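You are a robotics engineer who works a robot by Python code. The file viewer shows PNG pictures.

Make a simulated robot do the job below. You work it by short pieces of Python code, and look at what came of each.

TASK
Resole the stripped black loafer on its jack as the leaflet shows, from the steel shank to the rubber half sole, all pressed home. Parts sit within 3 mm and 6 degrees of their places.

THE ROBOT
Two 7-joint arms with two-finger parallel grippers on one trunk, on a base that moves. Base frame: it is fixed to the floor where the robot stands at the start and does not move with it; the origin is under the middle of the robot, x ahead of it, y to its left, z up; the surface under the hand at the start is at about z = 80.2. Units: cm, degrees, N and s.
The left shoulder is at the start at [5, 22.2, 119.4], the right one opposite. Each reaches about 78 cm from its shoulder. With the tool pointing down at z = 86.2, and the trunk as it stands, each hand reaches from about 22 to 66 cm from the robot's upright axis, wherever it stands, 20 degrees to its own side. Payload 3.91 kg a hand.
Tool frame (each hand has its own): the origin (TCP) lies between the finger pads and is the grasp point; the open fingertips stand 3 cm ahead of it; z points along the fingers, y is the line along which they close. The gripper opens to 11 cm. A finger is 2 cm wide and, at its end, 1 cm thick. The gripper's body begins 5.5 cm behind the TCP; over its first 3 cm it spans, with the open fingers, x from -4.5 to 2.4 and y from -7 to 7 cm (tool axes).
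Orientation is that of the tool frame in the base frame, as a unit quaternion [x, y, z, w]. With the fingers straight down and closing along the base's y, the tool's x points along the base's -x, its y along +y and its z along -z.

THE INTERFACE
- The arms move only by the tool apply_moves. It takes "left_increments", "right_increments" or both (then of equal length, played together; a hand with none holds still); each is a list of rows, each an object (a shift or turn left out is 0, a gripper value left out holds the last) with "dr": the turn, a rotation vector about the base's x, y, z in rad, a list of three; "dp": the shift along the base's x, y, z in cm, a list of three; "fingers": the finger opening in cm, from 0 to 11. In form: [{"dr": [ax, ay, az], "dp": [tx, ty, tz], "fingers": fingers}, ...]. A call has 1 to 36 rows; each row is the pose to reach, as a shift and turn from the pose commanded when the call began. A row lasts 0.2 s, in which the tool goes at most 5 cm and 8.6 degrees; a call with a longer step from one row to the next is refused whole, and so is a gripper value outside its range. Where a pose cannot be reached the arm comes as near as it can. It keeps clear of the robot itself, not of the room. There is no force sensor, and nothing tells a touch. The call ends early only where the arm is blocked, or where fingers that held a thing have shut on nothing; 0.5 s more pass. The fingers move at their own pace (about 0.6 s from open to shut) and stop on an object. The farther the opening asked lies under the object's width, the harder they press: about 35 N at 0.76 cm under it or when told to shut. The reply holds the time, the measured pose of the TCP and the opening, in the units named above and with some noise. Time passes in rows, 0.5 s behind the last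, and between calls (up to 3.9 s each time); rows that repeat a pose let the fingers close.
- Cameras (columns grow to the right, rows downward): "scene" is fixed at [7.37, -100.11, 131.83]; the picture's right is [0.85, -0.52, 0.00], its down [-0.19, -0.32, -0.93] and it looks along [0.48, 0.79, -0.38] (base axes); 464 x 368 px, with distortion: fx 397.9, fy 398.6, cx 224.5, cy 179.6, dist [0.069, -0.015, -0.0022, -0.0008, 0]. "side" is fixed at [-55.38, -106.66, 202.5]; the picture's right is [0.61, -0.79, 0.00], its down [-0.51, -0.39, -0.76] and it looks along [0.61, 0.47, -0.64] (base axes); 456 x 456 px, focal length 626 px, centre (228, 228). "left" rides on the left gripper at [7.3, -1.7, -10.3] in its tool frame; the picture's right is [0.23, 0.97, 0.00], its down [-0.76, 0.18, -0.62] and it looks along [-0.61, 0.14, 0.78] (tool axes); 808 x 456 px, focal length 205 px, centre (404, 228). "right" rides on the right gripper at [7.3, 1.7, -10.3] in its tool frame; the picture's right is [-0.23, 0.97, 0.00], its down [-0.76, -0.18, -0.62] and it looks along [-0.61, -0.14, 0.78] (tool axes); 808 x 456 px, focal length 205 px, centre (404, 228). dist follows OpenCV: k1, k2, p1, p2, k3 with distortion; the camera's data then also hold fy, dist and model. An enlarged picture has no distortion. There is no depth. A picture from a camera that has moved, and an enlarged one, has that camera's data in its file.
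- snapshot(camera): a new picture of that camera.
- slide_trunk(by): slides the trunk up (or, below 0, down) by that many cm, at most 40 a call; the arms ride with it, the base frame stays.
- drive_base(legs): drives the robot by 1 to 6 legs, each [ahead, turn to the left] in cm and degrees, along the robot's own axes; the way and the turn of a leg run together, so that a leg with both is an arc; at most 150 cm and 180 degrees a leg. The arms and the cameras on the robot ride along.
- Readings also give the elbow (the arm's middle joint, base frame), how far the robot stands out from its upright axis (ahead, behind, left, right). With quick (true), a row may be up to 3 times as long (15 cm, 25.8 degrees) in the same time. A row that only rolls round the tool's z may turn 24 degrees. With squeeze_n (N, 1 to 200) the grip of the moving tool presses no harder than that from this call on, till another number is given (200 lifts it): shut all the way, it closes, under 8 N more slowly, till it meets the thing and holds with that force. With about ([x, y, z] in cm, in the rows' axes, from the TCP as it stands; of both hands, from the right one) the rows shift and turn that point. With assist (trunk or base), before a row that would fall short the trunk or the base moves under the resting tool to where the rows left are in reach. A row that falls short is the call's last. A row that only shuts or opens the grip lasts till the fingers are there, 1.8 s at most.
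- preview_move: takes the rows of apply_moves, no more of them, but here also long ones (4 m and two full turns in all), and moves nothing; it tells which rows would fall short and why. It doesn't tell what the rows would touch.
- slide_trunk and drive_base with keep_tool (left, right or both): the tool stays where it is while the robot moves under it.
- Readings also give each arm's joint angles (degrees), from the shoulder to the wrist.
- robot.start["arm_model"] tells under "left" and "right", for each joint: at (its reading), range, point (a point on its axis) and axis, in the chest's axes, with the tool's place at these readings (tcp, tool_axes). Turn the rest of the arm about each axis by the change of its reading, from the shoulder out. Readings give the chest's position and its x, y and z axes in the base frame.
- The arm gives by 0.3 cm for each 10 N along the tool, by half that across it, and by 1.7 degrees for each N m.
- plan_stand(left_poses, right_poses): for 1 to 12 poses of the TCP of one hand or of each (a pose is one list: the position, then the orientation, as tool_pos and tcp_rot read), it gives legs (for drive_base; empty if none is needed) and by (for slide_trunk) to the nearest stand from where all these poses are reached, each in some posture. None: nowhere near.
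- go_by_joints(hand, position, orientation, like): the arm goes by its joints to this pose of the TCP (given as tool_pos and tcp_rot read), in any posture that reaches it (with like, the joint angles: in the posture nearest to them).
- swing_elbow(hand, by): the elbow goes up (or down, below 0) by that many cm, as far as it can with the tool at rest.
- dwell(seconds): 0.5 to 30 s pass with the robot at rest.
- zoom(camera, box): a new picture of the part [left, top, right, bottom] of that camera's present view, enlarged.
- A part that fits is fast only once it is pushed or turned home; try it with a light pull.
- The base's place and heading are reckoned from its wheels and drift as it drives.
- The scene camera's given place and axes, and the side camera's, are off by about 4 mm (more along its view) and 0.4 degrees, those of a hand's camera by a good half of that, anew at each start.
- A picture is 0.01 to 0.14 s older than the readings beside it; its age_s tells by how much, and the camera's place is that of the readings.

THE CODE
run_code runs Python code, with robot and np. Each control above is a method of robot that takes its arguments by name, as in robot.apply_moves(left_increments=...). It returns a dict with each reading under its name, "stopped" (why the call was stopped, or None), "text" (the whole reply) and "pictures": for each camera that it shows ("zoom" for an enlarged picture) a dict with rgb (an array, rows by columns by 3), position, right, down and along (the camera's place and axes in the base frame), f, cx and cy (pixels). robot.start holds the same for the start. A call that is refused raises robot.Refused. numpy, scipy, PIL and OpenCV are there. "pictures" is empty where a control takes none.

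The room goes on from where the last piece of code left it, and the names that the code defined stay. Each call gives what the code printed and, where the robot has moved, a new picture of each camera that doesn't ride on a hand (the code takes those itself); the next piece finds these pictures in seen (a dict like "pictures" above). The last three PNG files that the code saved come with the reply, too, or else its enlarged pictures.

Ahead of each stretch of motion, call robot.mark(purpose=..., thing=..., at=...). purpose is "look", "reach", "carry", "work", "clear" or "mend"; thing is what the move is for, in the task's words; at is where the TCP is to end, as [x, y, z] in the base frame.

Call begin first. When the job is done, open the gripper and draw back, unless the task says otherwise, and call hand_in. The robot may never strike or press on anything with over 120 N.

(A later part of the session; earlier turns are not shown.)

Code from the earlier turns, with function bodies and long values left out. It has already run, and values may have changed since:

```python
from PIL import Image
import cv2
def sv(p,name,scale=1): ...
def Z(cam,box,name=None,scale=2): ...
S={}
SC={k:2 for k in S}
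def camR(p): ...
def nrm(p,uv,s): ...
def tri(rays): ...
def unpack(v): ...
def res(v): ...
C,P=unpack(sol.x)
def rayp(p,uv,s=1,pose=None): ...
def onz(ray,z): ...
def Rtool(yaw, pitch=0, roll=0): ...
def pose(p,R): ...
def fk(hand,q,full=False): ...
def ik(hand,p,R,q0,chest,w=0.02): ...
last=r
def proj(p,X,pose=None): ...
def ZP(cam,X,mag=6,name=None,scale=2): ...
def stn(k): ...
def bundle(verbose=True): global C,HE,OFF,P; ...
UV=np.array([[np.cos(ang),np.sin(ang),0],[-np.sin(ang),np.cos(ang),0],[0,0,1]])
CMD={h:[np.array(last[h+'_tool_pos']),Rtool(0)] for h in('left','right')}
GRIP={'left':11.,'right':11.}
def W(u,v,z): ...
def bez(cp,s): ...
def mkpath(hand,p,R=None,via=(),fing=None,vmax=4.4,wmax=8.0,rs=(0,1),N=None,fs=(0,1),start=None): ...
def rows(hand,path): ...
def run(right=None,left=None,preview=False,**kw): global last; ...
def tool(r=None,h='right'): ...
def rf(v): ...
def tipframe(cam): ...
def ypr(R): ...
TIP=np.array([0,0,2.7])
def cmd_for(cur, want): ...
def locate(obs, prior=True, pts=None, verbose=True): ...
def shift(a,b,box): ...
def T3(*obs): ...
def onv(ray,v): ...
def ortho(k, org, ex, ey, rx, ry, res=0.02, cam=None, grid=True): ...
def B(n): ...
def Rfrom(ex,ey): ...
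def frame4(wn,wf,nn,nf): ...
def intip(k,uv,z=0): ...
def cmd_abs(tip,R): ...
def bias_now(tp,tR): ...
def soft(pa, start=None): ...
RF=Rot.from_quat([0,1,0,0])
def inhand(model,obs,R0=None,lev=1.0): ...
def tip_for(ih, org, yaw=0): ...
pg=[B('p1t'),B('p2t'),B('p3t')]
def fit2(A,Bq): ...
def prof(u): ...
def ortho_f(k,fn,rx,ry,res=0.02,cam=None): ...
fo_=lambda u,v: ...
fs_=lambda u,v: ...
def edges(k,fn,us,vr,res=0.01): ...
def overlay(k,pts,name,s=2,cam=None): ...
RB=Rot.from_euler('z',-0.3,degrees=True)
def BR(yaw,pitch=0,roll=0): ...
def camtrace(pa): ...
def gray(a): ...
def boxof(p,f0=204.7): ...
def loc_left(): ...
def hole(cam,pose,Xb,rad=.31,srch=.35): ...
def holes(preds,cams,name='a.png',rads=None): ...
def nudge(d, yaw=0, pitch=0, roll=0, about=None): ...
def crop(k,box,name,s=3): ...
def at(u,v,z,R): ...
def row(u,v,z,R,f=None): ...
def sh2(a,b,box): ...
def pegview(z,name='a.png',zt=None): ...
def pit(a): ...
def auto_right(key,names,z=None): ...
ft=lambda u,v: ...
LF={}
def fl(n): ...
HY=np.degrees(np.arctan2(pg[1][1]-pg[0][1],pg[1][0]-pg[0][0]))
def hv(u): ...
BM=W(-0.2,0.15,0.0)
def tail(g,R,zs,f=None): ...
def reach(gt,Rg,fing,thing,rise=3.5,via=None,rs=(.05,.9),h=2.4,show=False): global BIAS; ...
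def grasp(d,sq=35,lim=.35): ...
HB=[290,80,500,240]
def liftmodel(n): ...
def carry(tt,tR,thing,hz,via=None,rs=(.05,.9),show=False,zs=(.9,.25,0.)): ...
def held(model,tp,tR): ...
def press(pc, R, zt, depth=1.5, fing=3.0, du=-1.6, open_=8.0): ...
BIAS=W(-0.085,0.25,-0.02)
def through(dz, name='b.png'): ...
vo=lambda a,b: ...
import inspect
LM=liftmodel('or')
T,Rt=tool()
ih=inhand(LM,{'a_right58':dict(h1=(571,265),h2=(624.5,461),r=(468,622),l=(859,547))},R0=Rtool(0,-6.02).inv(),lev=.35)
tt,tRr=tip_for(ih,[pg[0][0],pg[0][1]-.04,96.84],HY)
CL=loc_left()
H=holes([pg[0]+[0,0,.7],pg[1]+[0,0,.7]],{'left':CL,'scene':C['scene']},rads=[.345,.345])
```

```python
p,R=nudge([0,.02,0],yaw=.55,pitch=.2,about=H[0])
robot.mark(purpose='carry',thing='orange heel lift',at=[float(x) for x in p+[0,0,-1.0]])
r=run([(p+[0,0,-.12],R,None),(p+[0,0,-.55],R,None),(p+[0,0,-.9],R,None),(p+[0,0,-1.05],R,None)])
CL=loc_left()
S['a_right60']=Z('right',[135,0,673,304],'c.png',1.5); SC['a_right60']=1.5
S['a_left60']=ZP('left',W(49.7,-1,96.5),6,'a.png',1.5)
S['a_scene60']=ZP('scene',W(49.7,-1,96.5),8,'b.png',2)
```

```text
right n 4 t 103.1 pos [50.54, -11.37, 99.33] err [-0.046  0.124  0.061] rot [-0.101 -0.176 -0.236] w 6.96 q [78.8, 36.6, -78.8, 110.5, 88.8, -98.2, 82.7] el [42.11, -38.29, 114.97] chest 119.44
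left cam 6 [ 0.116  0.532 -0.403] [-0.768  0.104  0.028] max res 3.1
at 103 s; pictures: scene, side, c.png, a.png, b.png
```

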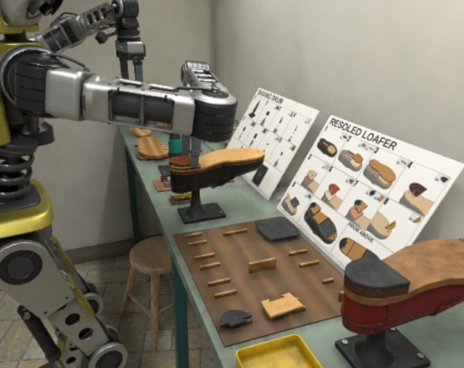

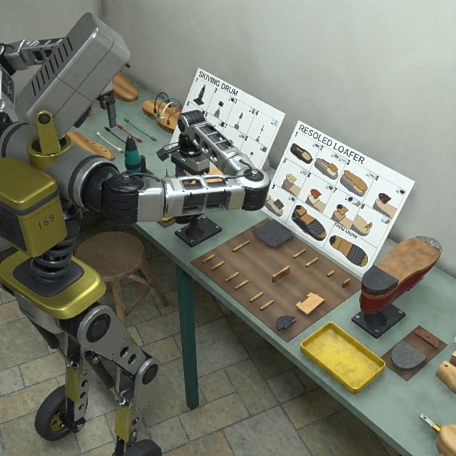

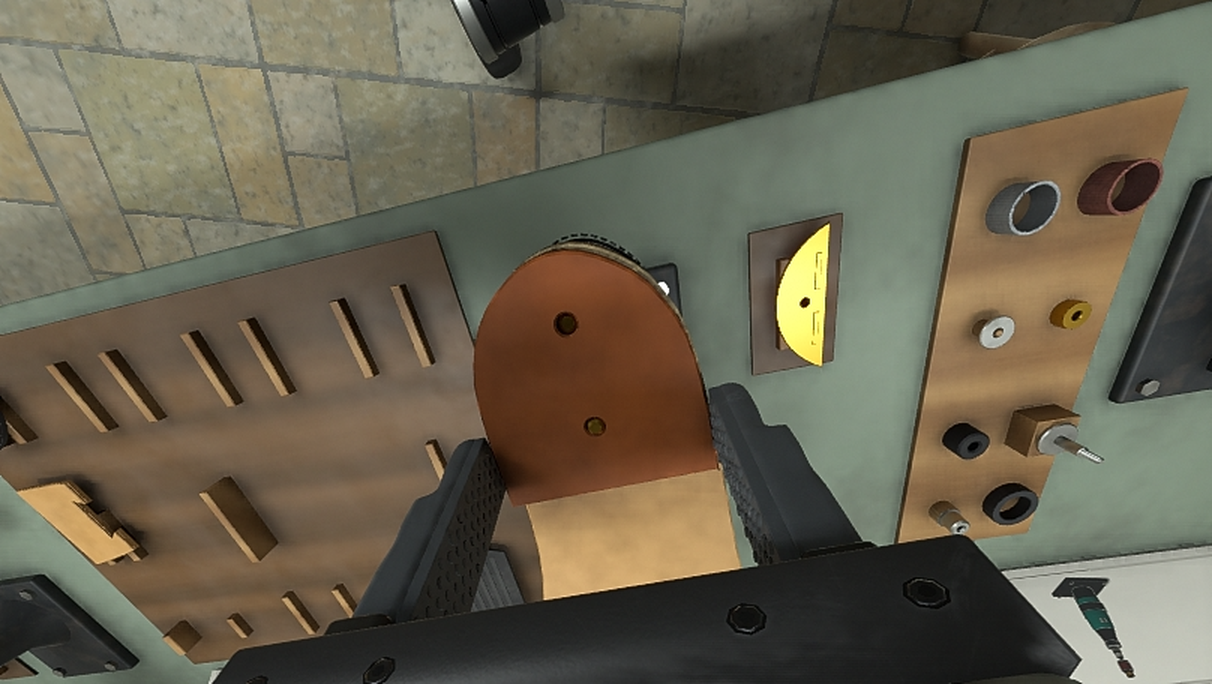

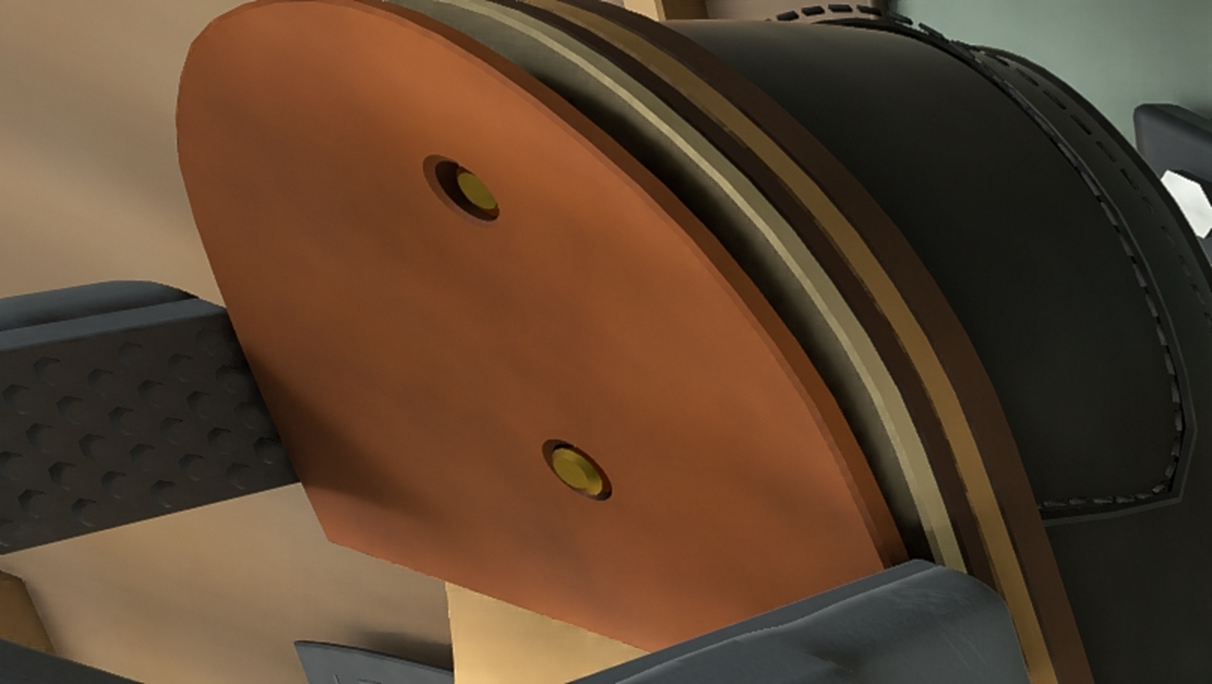

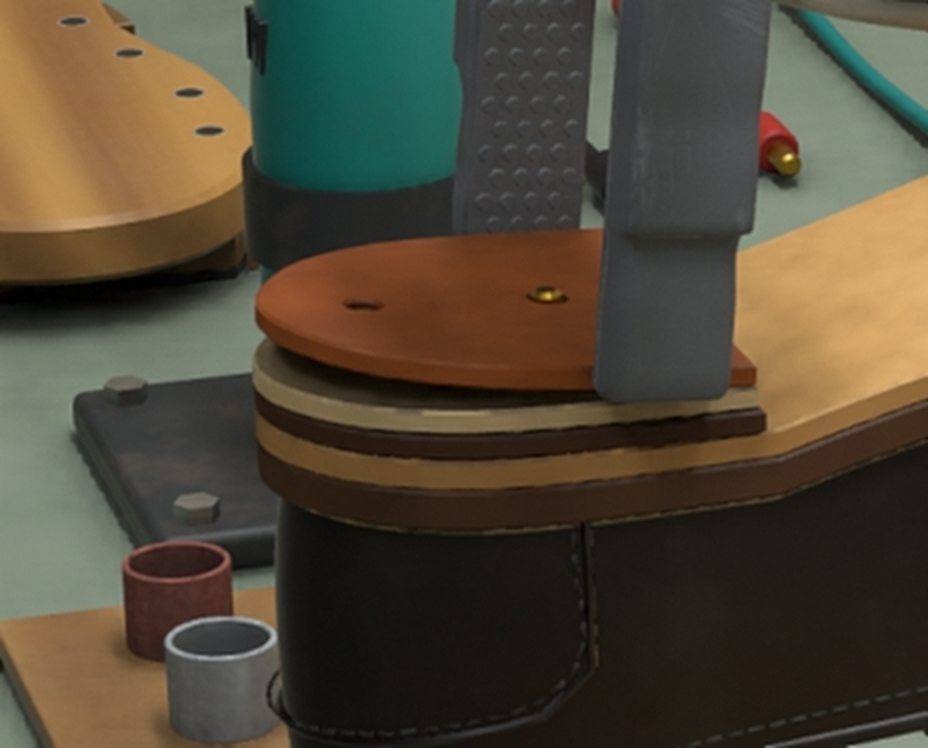

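```python
CL=loc_left()
H=holes([pg[0]+[0,0,.25],pg[1]+[0,0,-.03]],{'left':CL,'scene':C['scene']},rads=[.345,.345]); print(H-np.array(pg[:2]))
S['a_right61']=Z('right',[356,112,416,172],'c.png',1.5); SC['a_right61']=1.5
S['a_left61']=ZP('left',W(47.72,-1.15,97.2),20,'b.png',1)
```

```text
left cam 6 [ 0.12   0.536 -0.398] [-0.771  0.111  0.027] max res 3.0
hole [47.752 -1.138 97.3  ] miss [0.011 0.011]
hole [50.853 -1.052 97.005] miss [0.007 0.007]
[[ 0.034  0.008  0.151]
 [ 0.043  0.005 -0.152]]
at 103 s; pictures: a.png, c.png, b.png
```

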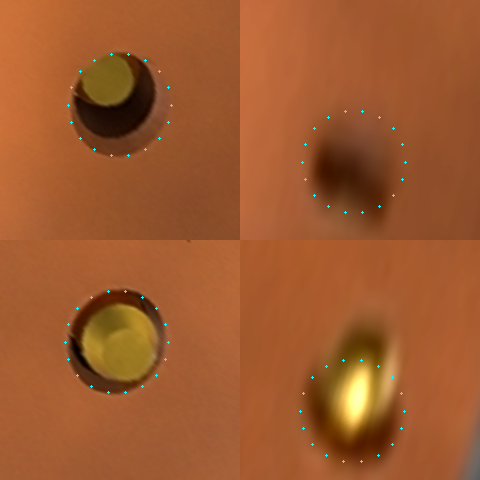

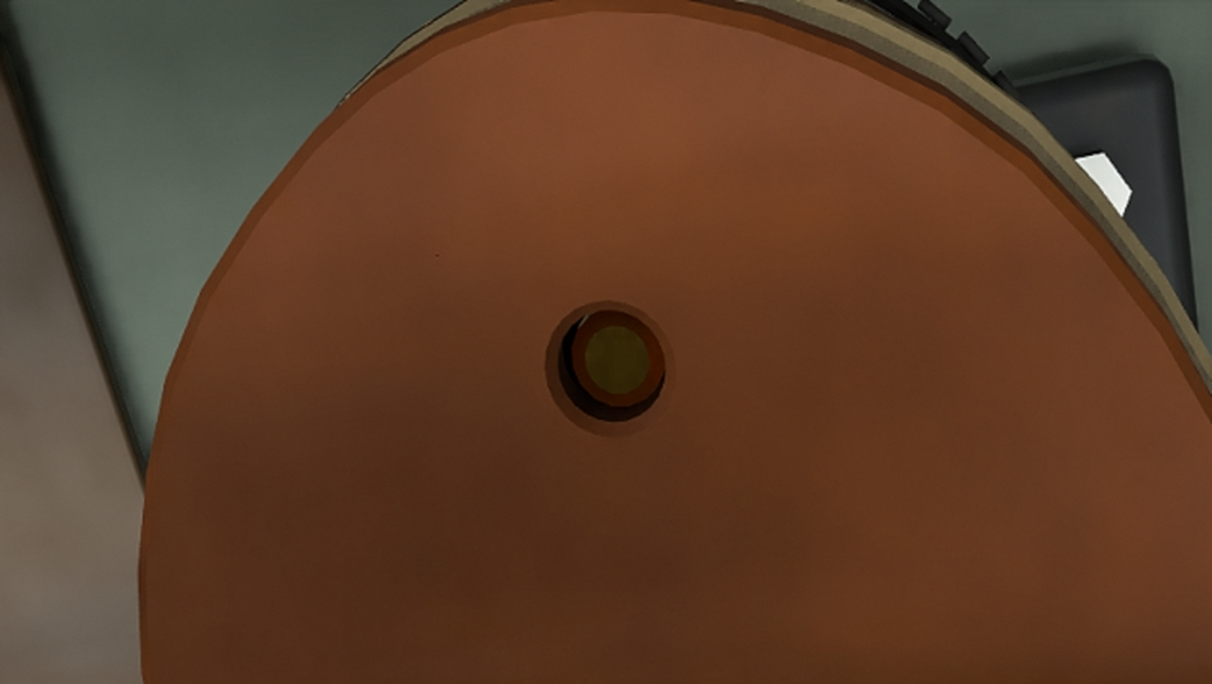

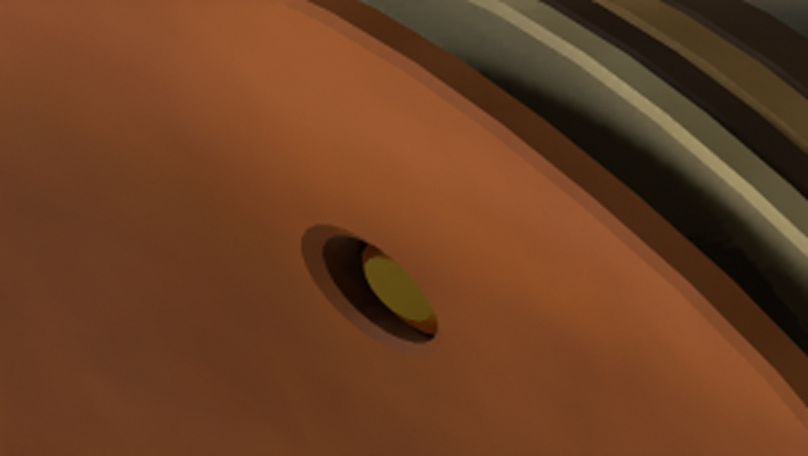

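```python
p,R=CMD['right']
pv,Rv=nudge([0,0,0],pitch=5.9); print(ypr(RB*Rv))
pc=pv+W(0,0,96.84-96.55); print(UV@(pc+Rv.apply(TIP)+BIAS))
robot.mark(purpose='work',thing='orange heel lift',at=[float(x) for x in pc+W(-1.6,0,0)])
pr=press(pc,Rv,96.84,open_=7.9,du=-1.9)
ph,Rh=nudge([0,0,.75],pitch=3)
pr[0]=(ph,Rh,7.9)
r=run([(p,R,7.9)]+pr)
S['a_scene62']=ZP('scene',W(49.7,-1,96.5),8,'b.png',2)
S['a_left62']=ZP('left',W(49.7,-1,96.5),6,'a.png',1.5)
```

```text
[-9.503 -0.028 -0.398]
[51.497 -1.037 96.853]
right n 8 t 105.4 pos [48.48, -11.03, 99.56] err [0.04  0.089 1.487] rot [ 0.238 -0.54  -0.313] w 3.26 q [78.7, 37.4, -79.4, 119.1, 83.7, -97.7, 89.7] el [41.55, -38.82, 114.86] chest 119.4
at 105 s; pictures: scene, side, b.png, a.png
```

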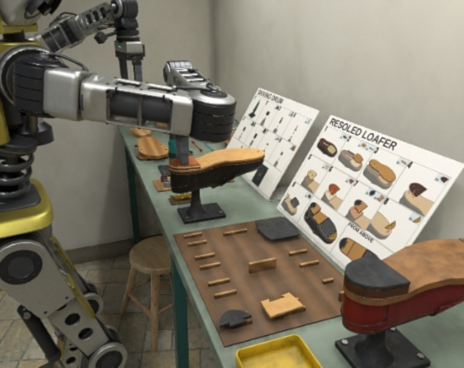

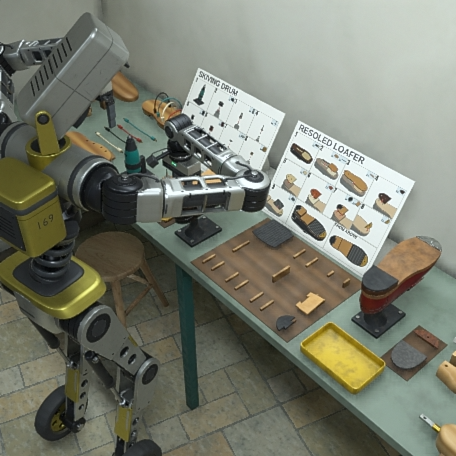

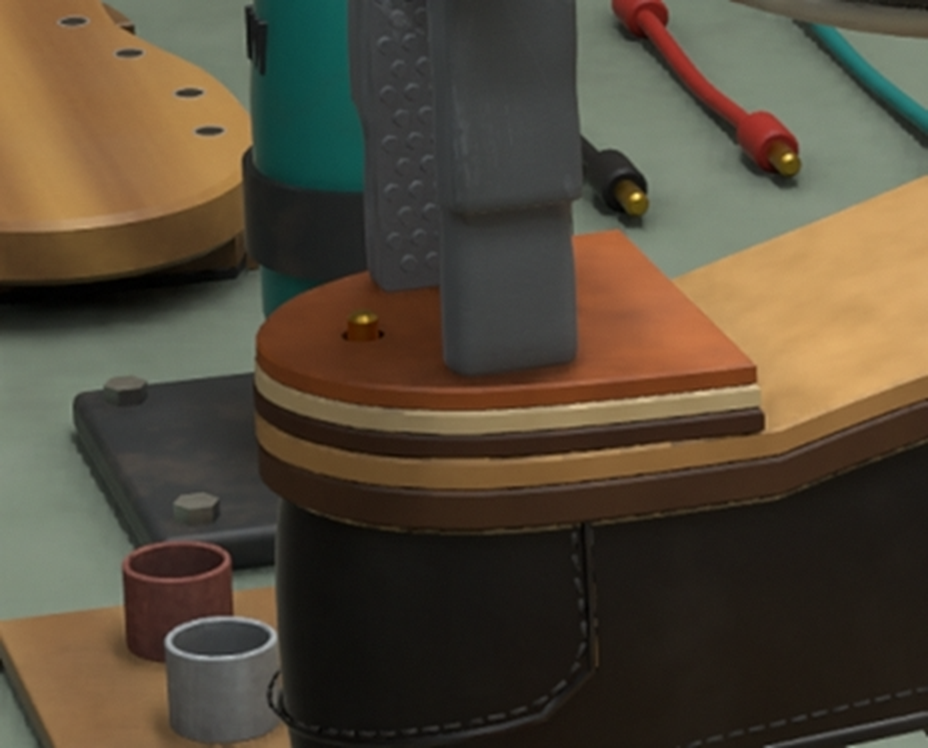

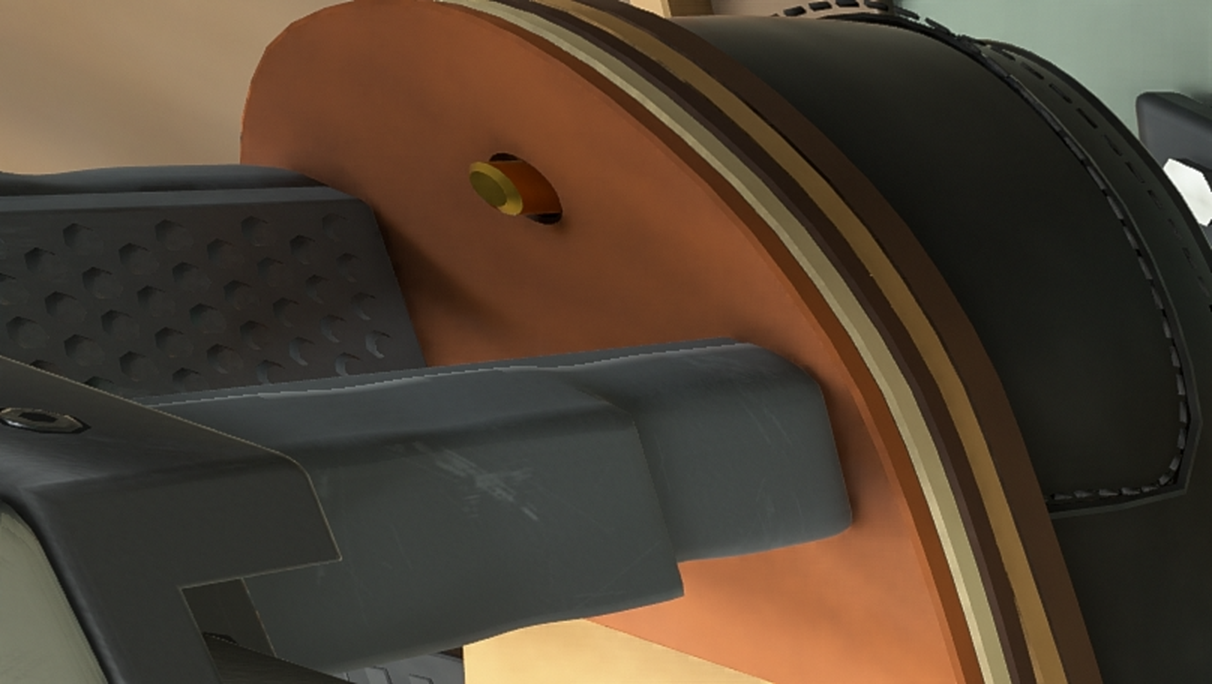

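```python
S['a_scene63']=ZP('scene',W(52.5,-44,82),4,'a.png',2.5)
S['a_side63']=Z('side',[275,135,405,265],'b.png',2.5)
S['b_side63']=ZP('side',W(52.5,-44,82),7,'c.png',2)
print({k:B(k).round(2) for k in P if k.startswith(('rt_','lt_'))})
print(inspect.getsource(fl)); print(LF['rt'],LF['lt']); print(fl('rt'),fl('lt'))
```

```text
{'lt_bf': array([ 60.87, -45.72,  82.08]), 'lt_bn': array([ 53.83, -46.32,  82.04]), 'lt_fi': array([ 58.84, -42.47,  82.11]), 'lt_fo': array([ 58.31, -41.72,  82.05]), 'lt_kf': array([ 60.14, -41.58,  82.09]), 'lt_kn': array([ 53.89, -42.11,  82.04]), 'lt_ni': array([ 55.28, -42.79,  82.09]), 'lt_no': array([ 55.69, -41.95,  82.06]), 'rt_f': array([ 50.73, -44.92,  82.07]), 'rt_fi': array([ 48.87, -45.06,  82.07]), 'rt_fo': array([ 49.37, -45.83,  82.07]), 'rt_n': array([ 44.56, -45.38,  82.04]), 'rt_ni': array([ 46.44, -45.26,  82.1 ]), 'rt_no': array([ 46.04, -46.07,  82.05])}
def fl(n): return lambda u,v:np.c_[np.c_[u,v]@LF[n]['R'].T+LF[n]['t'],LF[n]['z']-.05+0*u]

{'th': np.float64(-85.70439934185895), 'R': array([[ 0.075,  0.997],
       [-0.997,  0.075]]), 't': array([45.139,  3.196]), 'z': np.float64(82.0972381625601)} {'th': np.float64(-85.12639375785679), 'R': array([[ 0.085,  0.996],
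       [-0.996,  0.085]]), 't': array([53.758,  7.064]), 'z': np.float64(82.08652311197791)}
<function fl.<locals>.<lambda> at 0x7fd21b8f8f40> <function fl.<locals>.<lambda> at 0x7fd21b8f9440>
at 105 s; pictures: a.png, b.png, c.png
```

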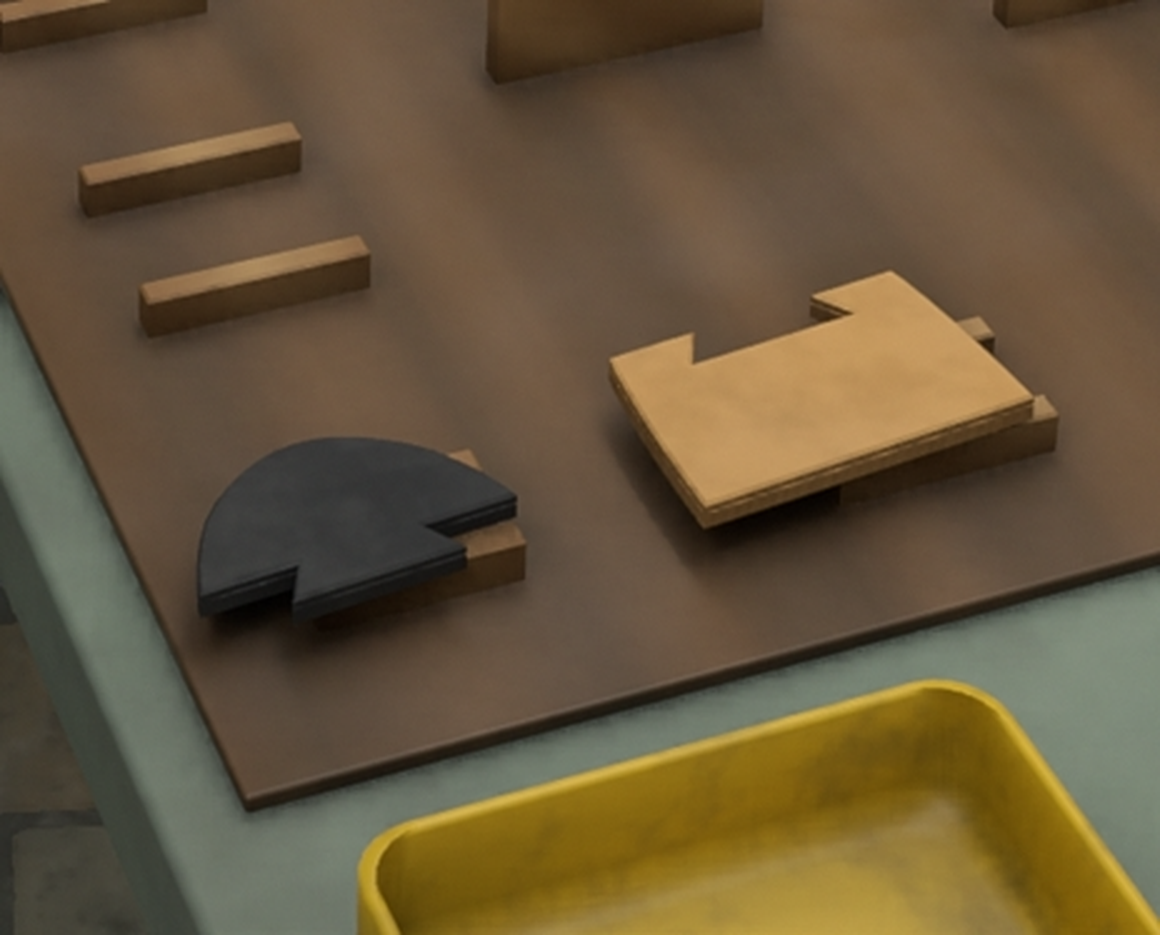

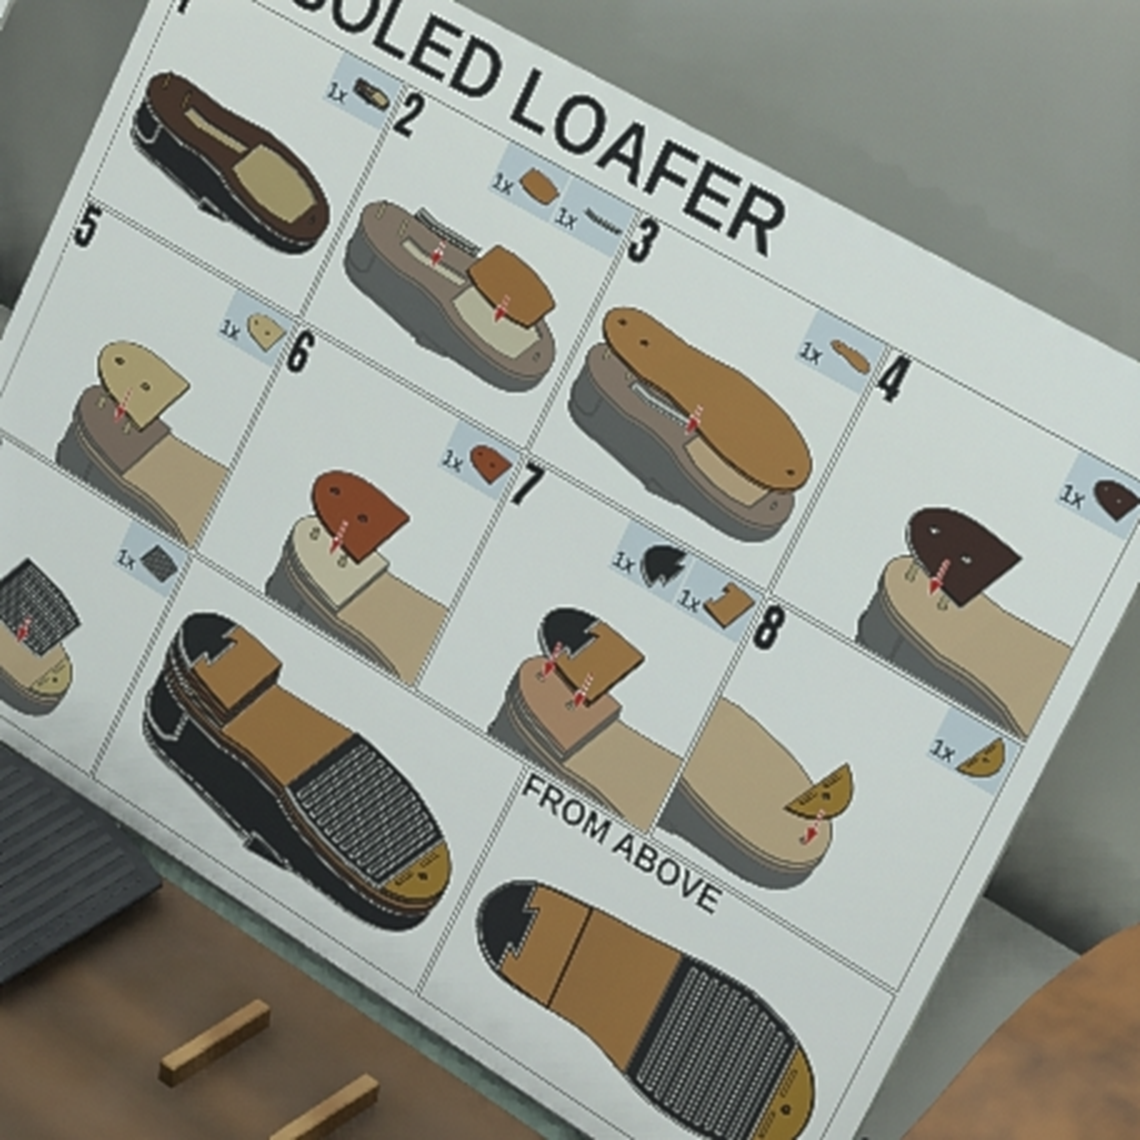

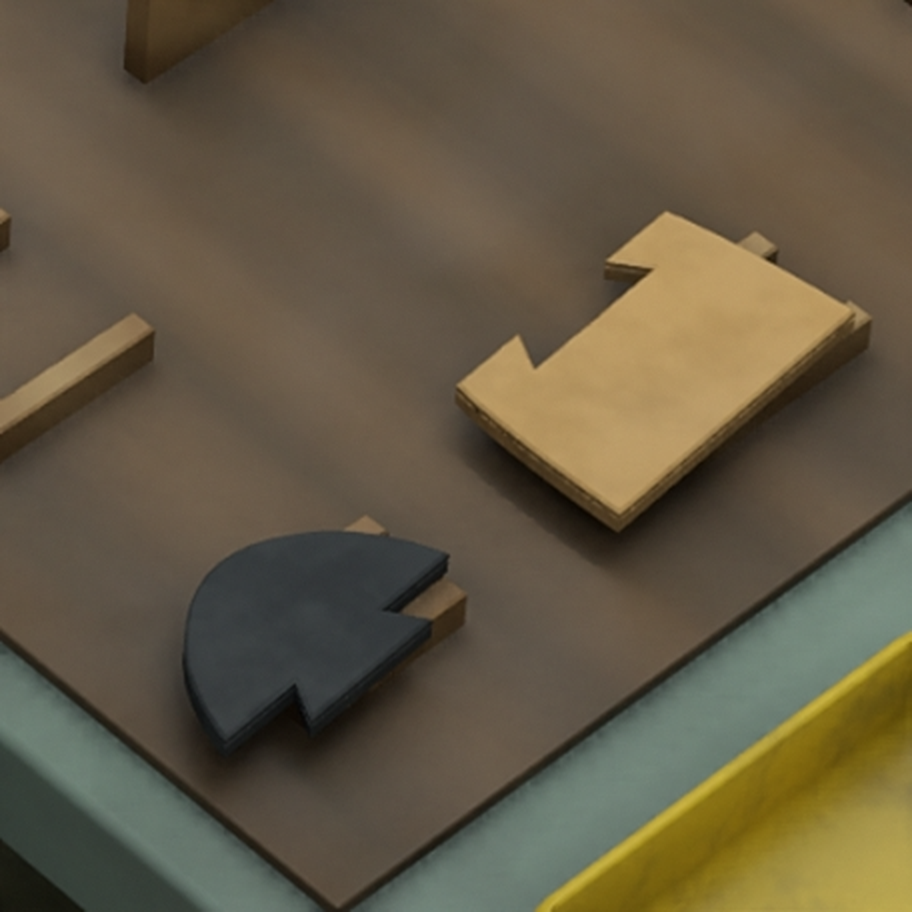

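```python
print([k for k in P if k.endswith('_h1')])
for k in P:
    if k.endswith('_h1'):
        try: print(k,liftmodel(k[:-3]))
        except Exception as e: print(k,e)
print([ (j['range']) for j in robot.start['arm_model']['right']['joints']] if 'joints' in robot.start['arm_model']['right'] else robot.start['arm_model']['right'])
```

```text
['cr_h1', 'dk_h1', 'or_h1', 'os_h1']
cr_h1 {'h1': array([0., 0., 0.]), 'h2': array([3.091, 0.   , 0.   ]), 'r': array([ 5.559, -3.604, -0.06 ]), 'l': array([ 5.559,  3.604, -0.06 ])}
dk_h1 {'h1': array([0., 0., 0.]), 'h2': array([3.094, 0.   , 0.   ]), 'r': array([ 5.556, -3.649, -0.06 ]), 'l': array([ 5.556,  3.649, -0.06 ])}
or_h1 {'h1': array([0., 0., 0.]), 'h2': array([3.096, 0.   , 0.   ]), 'r': array([ 5.474, -3.569, -0.06 ]), 'l': array([ 5.474,  3.569, -0.06 ])}
os_h1 'os_cn'
{'at': [-1.64, 128.56, 23.21, 98.84, 132.1, -100.52, 21.66], 'range': [[-66.0, 170.0], [-23.0, 147.0], [-147.0, 147.0], [2.0, 144.0], [-164.0, 164.0], [-115.0, 115.0], [-172.0, 172.0]], 'point': [[5.0, -15.78, 0.0], [5.0, -22.22, 0.0], [5.16, -29.21, 5.56], [7.39, -45.0, 19.11], [16.13, -43.13, 22.11], [34.02, -36.02, 25.68], [34.02, -36.02, 20.18]], 'axis': [[0.0, -1.0, 0.0], [-0.9996, 0.0, 0.0287], [0.0179, -0.782, 0.6231], [-0.3734, 0.5729, 0.7297], [0.9138, 0.3629, 0.1827], [0.3691, -0.9294, -0.0003], [0.0, 0.0003, -1.0]], 'slides': [False, False, False, False, False, False, False], 'tcp': [34.02, -36.02, 6.68], 'tool_axes': [[-1.0, 0.0, 0.0], [0.0, 1.0, 0.0003], [0.0, 0.0003, -1.0]]}
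at 105 s; pictures: none, as the robot has not moved
```

```python
print(list(C.keys()))
ims=[ortho_f(k,fl('rt'),(44.5,50),(-5,2.8),.0125,cam=C[c]) for k,c in(('a_scene63','scene'),('b_side63','side'))]
Image.fromarray(np.hstack([(255*(i/255.)**.7).astype(np.uint8) for i in ims])).save('a.png')
ch=(np.array(last['chest position']),0.)
q0=np.array(last['right_joint angles'])
gc=fl('rt')(np.array([47.35]),np.array([-1.12]))[0]; print(gc)
for nm,X,y,q7 in(('pickA',gc,4.3,0),('placeA',[47.9,-1.14,97.1],91.64,-90),('pickB',gc,-175.7,80),('placeB',[47.9,-1.14,97.1],-88.4,80),('pick lt',[57.2,-44,81.8],-85,50)):
    R=BR(y); q,e,el=ik('right',W(*X)-R.apply(TIP),R,q0+[0,0,0,0,0,0,q7],ch); print(nm,q.round(0),round(e,2),el.round(0))
```

```text
['scene', 'side', 'right', 'left', 'right2', 'left2', 'right3', 'right7', 'left7', 'right12', 'right13', 'right15', 'left15', 'right16', 'left16', 'left18', 'right19', 'right20', 'left23', 'right23', 'right24', 'left35', 'right41', 'right45', 'right47', 'right53', 'right57']
[ 47.568 -44.105  82.047]
pickA [ 20. 101. -63. 102.  93. -47.  10.] 0.0 [ 17. -52. 123.]
placeA [  98.   38. -100.  123.   93.  -82.    4.] 0.0 [ 42. -39. 123.]
pickB [-38. 123. -32. 102. 137. -19. 167.] 0.0 [ 28. -48. 130.]
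placeB [  56.   32.  -54.  121.   72. -115.  172.] 2.46 [ 39. -37. 106.]
pick lt [ 30.  82. -53.  82.  86. -67.  94.] 0.0 [ 21. -51. 115.]
at 105 s; pictures: a.png
```

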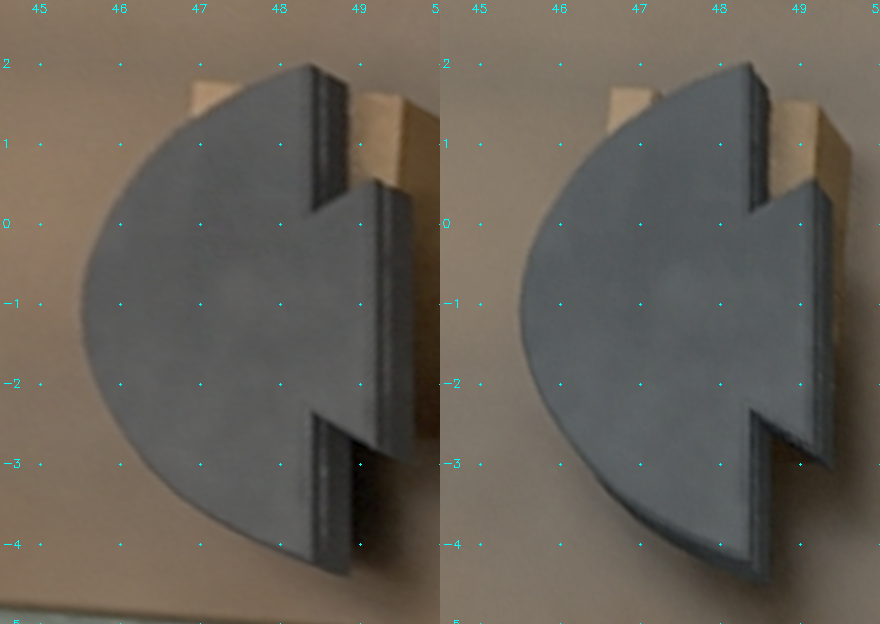

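```python
gc=fl('rt')(np.array([47.35]),np.array([-1.10]))[0]; gt=W(gc[0],gc[1],81.86); Rg=BR(LF['rt']['th']+90)
vv=lambda a,b:[a+W(0,-4,2.5),a+W(0,-22,2),b+W(0,1,7)]
reach(gt,Rg,4.9,'rubber top piece',via=vv,show=True)
b=BIAS;BIAS=BM;g,R=cmd_abs(gt,Rg);BIAS=b
p0,R0_=CMD['right']; up=(p0+[0,0,3.5],R0_); hov=g+[0,0,2.4]
pa=[(up[0],R0_,None)]+mkpath('right',hov,R,via=vv(up[0],hov),fing=4.9,start=up)+tail(g,R,(1.2,.35,0.))
run(pa,preview=True)
```

```text
[[ 49.7  -1.3  98.9  39.4   0.2 113.1]
 [ 49.7  -2.7  99.4  39.4  -1.2 113.6]
 [ 49.7  -5.6  99.9  39.4  -4.1 114.1]
 [ 49.6  -9.9  99.9  39.3  -8.5 114.1]
 [ 49.5 -14.3  99.5  39.2 -12.9 113.7]
 [ 49.3 -18.6  98.7  39.  -17.3 112.9]
 [ 49.1 -22.8  97.7  38.8 -21.6 111.9]
 [ 48.9 -27.   96.4  38.6 -25.8 110.6]
 [ 48.7 -31.   94.8  38.4 -29.9 109. ]
 [ 48.5 -35.   93.   38.1 -33.9 107.2]
 [ 48.2 -38.7  90.7  37.9 -37.7 104.9]
 [ 47.9 -42.1  88.   37.6 -41.1 102.2]
 [ 47.8 -43.8  85.6  37.5 -42.8  99.8]
 [ 47.8 -44.3  84.3  37.5 -43.3  98.5]
 [ 47.8 -44.3  83.1  37.5 -43.3  97.3]
 [ 47.8 -44.3  82.2  37.5 -43.3  96.4]
 [ 47.8 -44.3  81.9  37.5 -43.3  96.1]]
every row is in reach
at 105 s; pictures: scene, side
```

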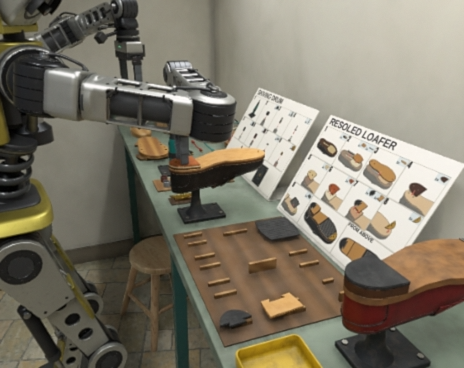

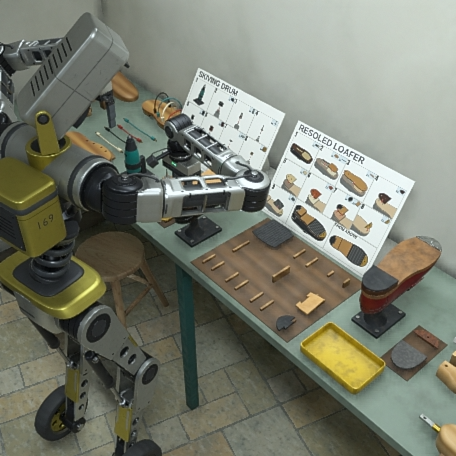

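```python
r=reach(gt,Rg,5.4,'rubber top piece',via=vv)
S['a_right64']=Z('right',HB,'a.png',1.5); SC['a_right64']=1.5
S['a_scene64']=ZP('scene',W(47.6,-44.1,82),7,'b.png',2)
CL=loc_left(); C['left64']=CL
S['a_left64']=ZP('left',W(49.7,-1,96.8),4.5,'c.png',1.5); SC['a_left64']=1.5
S['b_scene64']=ZP('scene',W(49.7,-1,96.8),8); S['b_side64']=ZP('side',W(49.7,-1,96.8),8)
print(UV@(tool()[0]+tool()[1].apply(TIP)))
```

```text
right n 17 t 109.1 pos [38.16, -52.93, 84.55] err [ 0.062 -0.104 -0.01 ] rot [ 0.222 -0.128 -0.191] w 5.33 q [61.0, 99.1, -97.1, 101.0, 87.7, -53.9, 9.2] el [14.61, -52.07, 120.54] chest 119.44
left cam 6 [ 0.078  0.467 -0.391] [-0.714  0.056  0.036] max res 2.3
[ 47.873 -44.332  81.85 ]
at 109 s; pictures: scene, side, a.png, b.png, c.png
```

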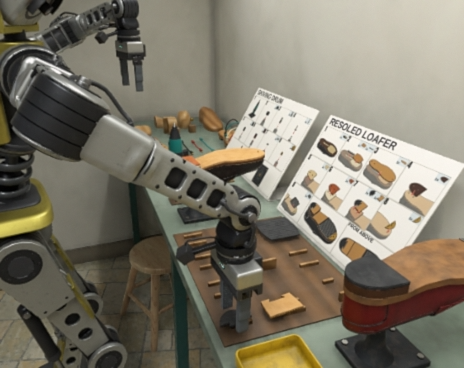

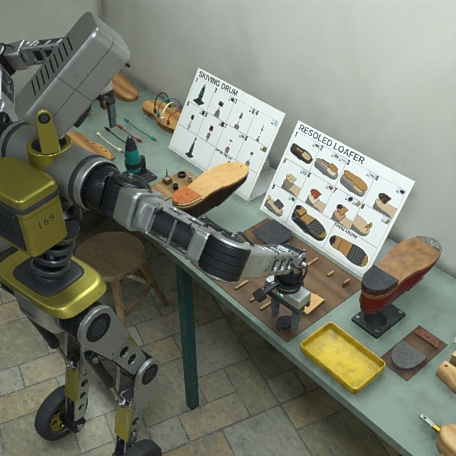

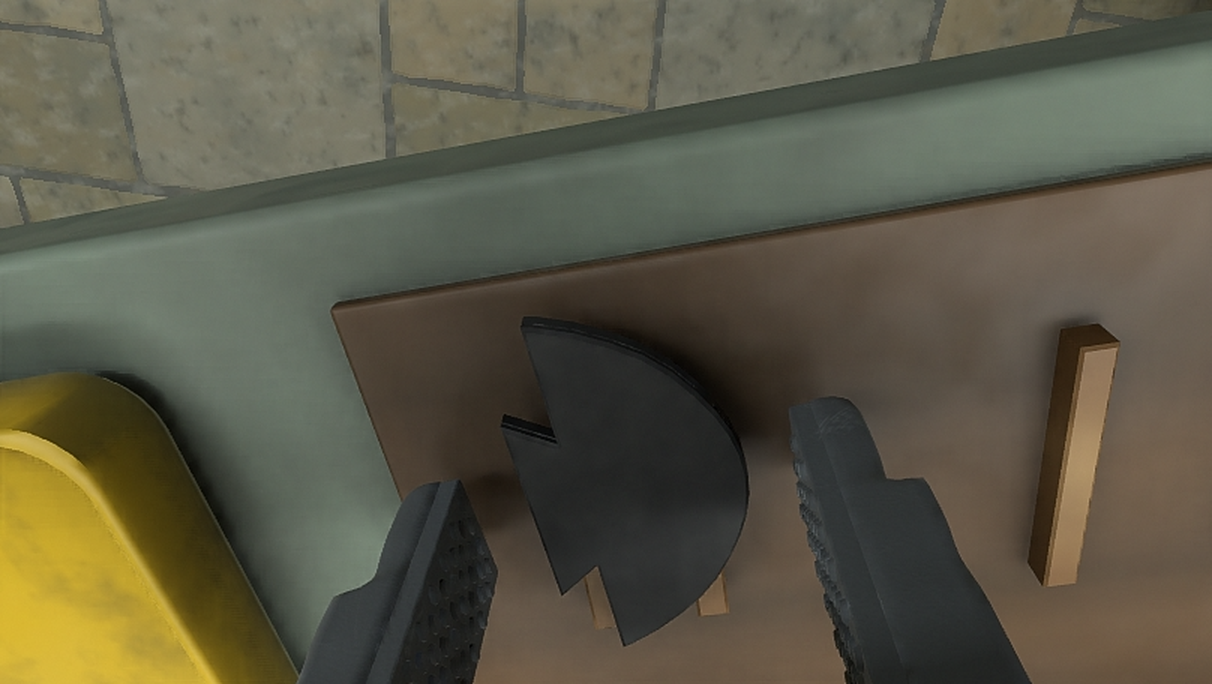

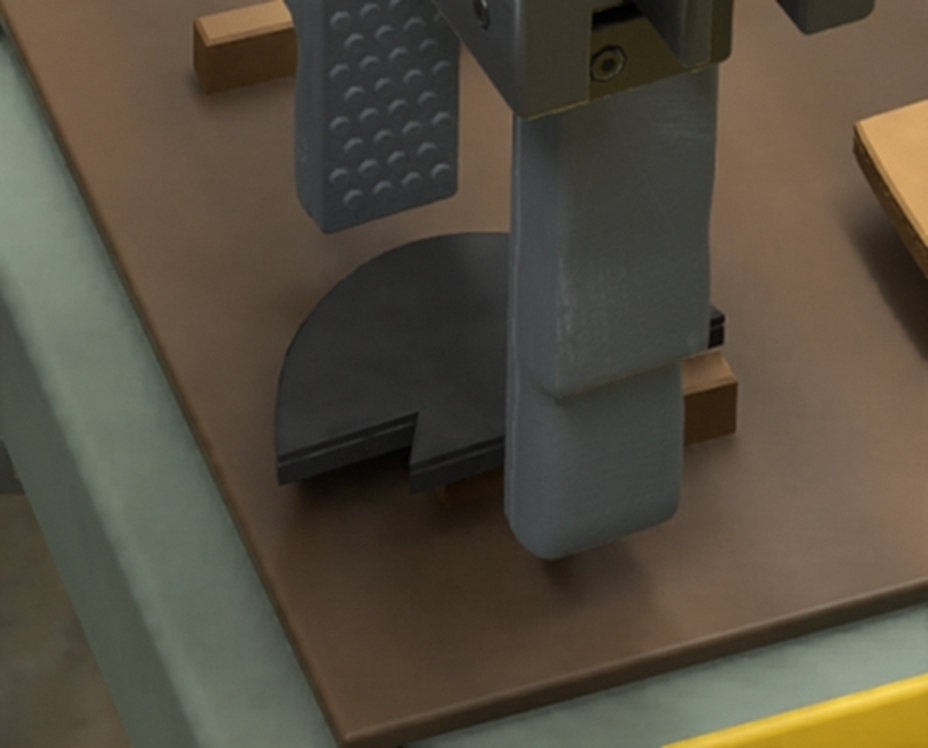

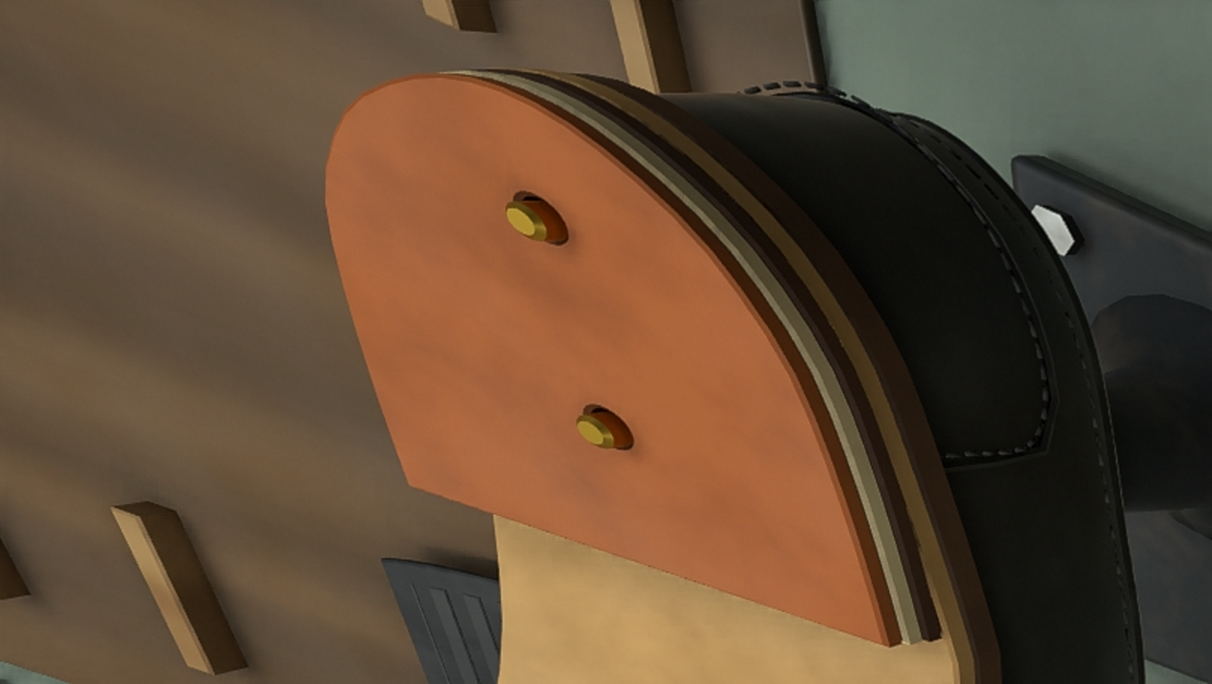

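```python
def gam(k,name,g=.55,sc=2):
    im=(255*(S[k]['rgb']/255.)**g).astype(np.uint8); Image.fromarray(cv2.resize(im,None,fx=sc,fy=sc,interpolation=cv2.INTER_CUBIC)).save(name); SC[k]=sc
RBX=[322,148,478,236]
S['b_right64']=Z('right',RBX); gam('b_right64','a.png')
def loc_(n,k): 
    q=LF[n]['R'].T@(B(k)[:2]-LF[n]['t']); return q
print({k:loc_('rt',k).round(3) for k in P if k.startswith('rt_')})
print({k:loc_('lt',k).round(3) for k in P if k.startswith('lt_')})
def hf(z): 
    c,s=np.cos(np.radians(HY)),np.sin(np.radians(HY))
    return lambda x,y:np.c_[pg[0][0]+c*x-s*y,pg[0][1]+s*x+c*y,z+0*x]
ims=[ortho_f(k,hf(96.79),(-2.3,6),(-4.2,4.2),.0125,cam=C[c]) for k,c in(('a_left64','left64'),('b_side64','side'))]
Image.fromarray(np.hstack(ims)).save('b.png')
```

```text
{'rt_f': array([48.4  ,  1.976]), 'rt_fi': array([48.404,  0.11 ]), 'rt_fo': array([49.207,  0.55 ]), 'rt_n': array([48.4  , -4.216]), 'rt_ni': array([48.418, -2.335]), 'rt_no': array([49.199, -2.789])}
{'lt_bf': array([53.2  ,  2.601]), 'lt_bn': array([53.2  , -4.461]), 'lt_fi': array([49.79 ,  0.858]), 'lt_fo': array([48.992,  0.396]), 'lt_kf': array([49.013,  2.222]), 'lt_kn': array([49.008, -4.044]), 'lt_ni': array([49.806, -2.715]), 'lt_no': array([49.001, -2.241])}
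at 109 s; pictures: a.png, b.png
```

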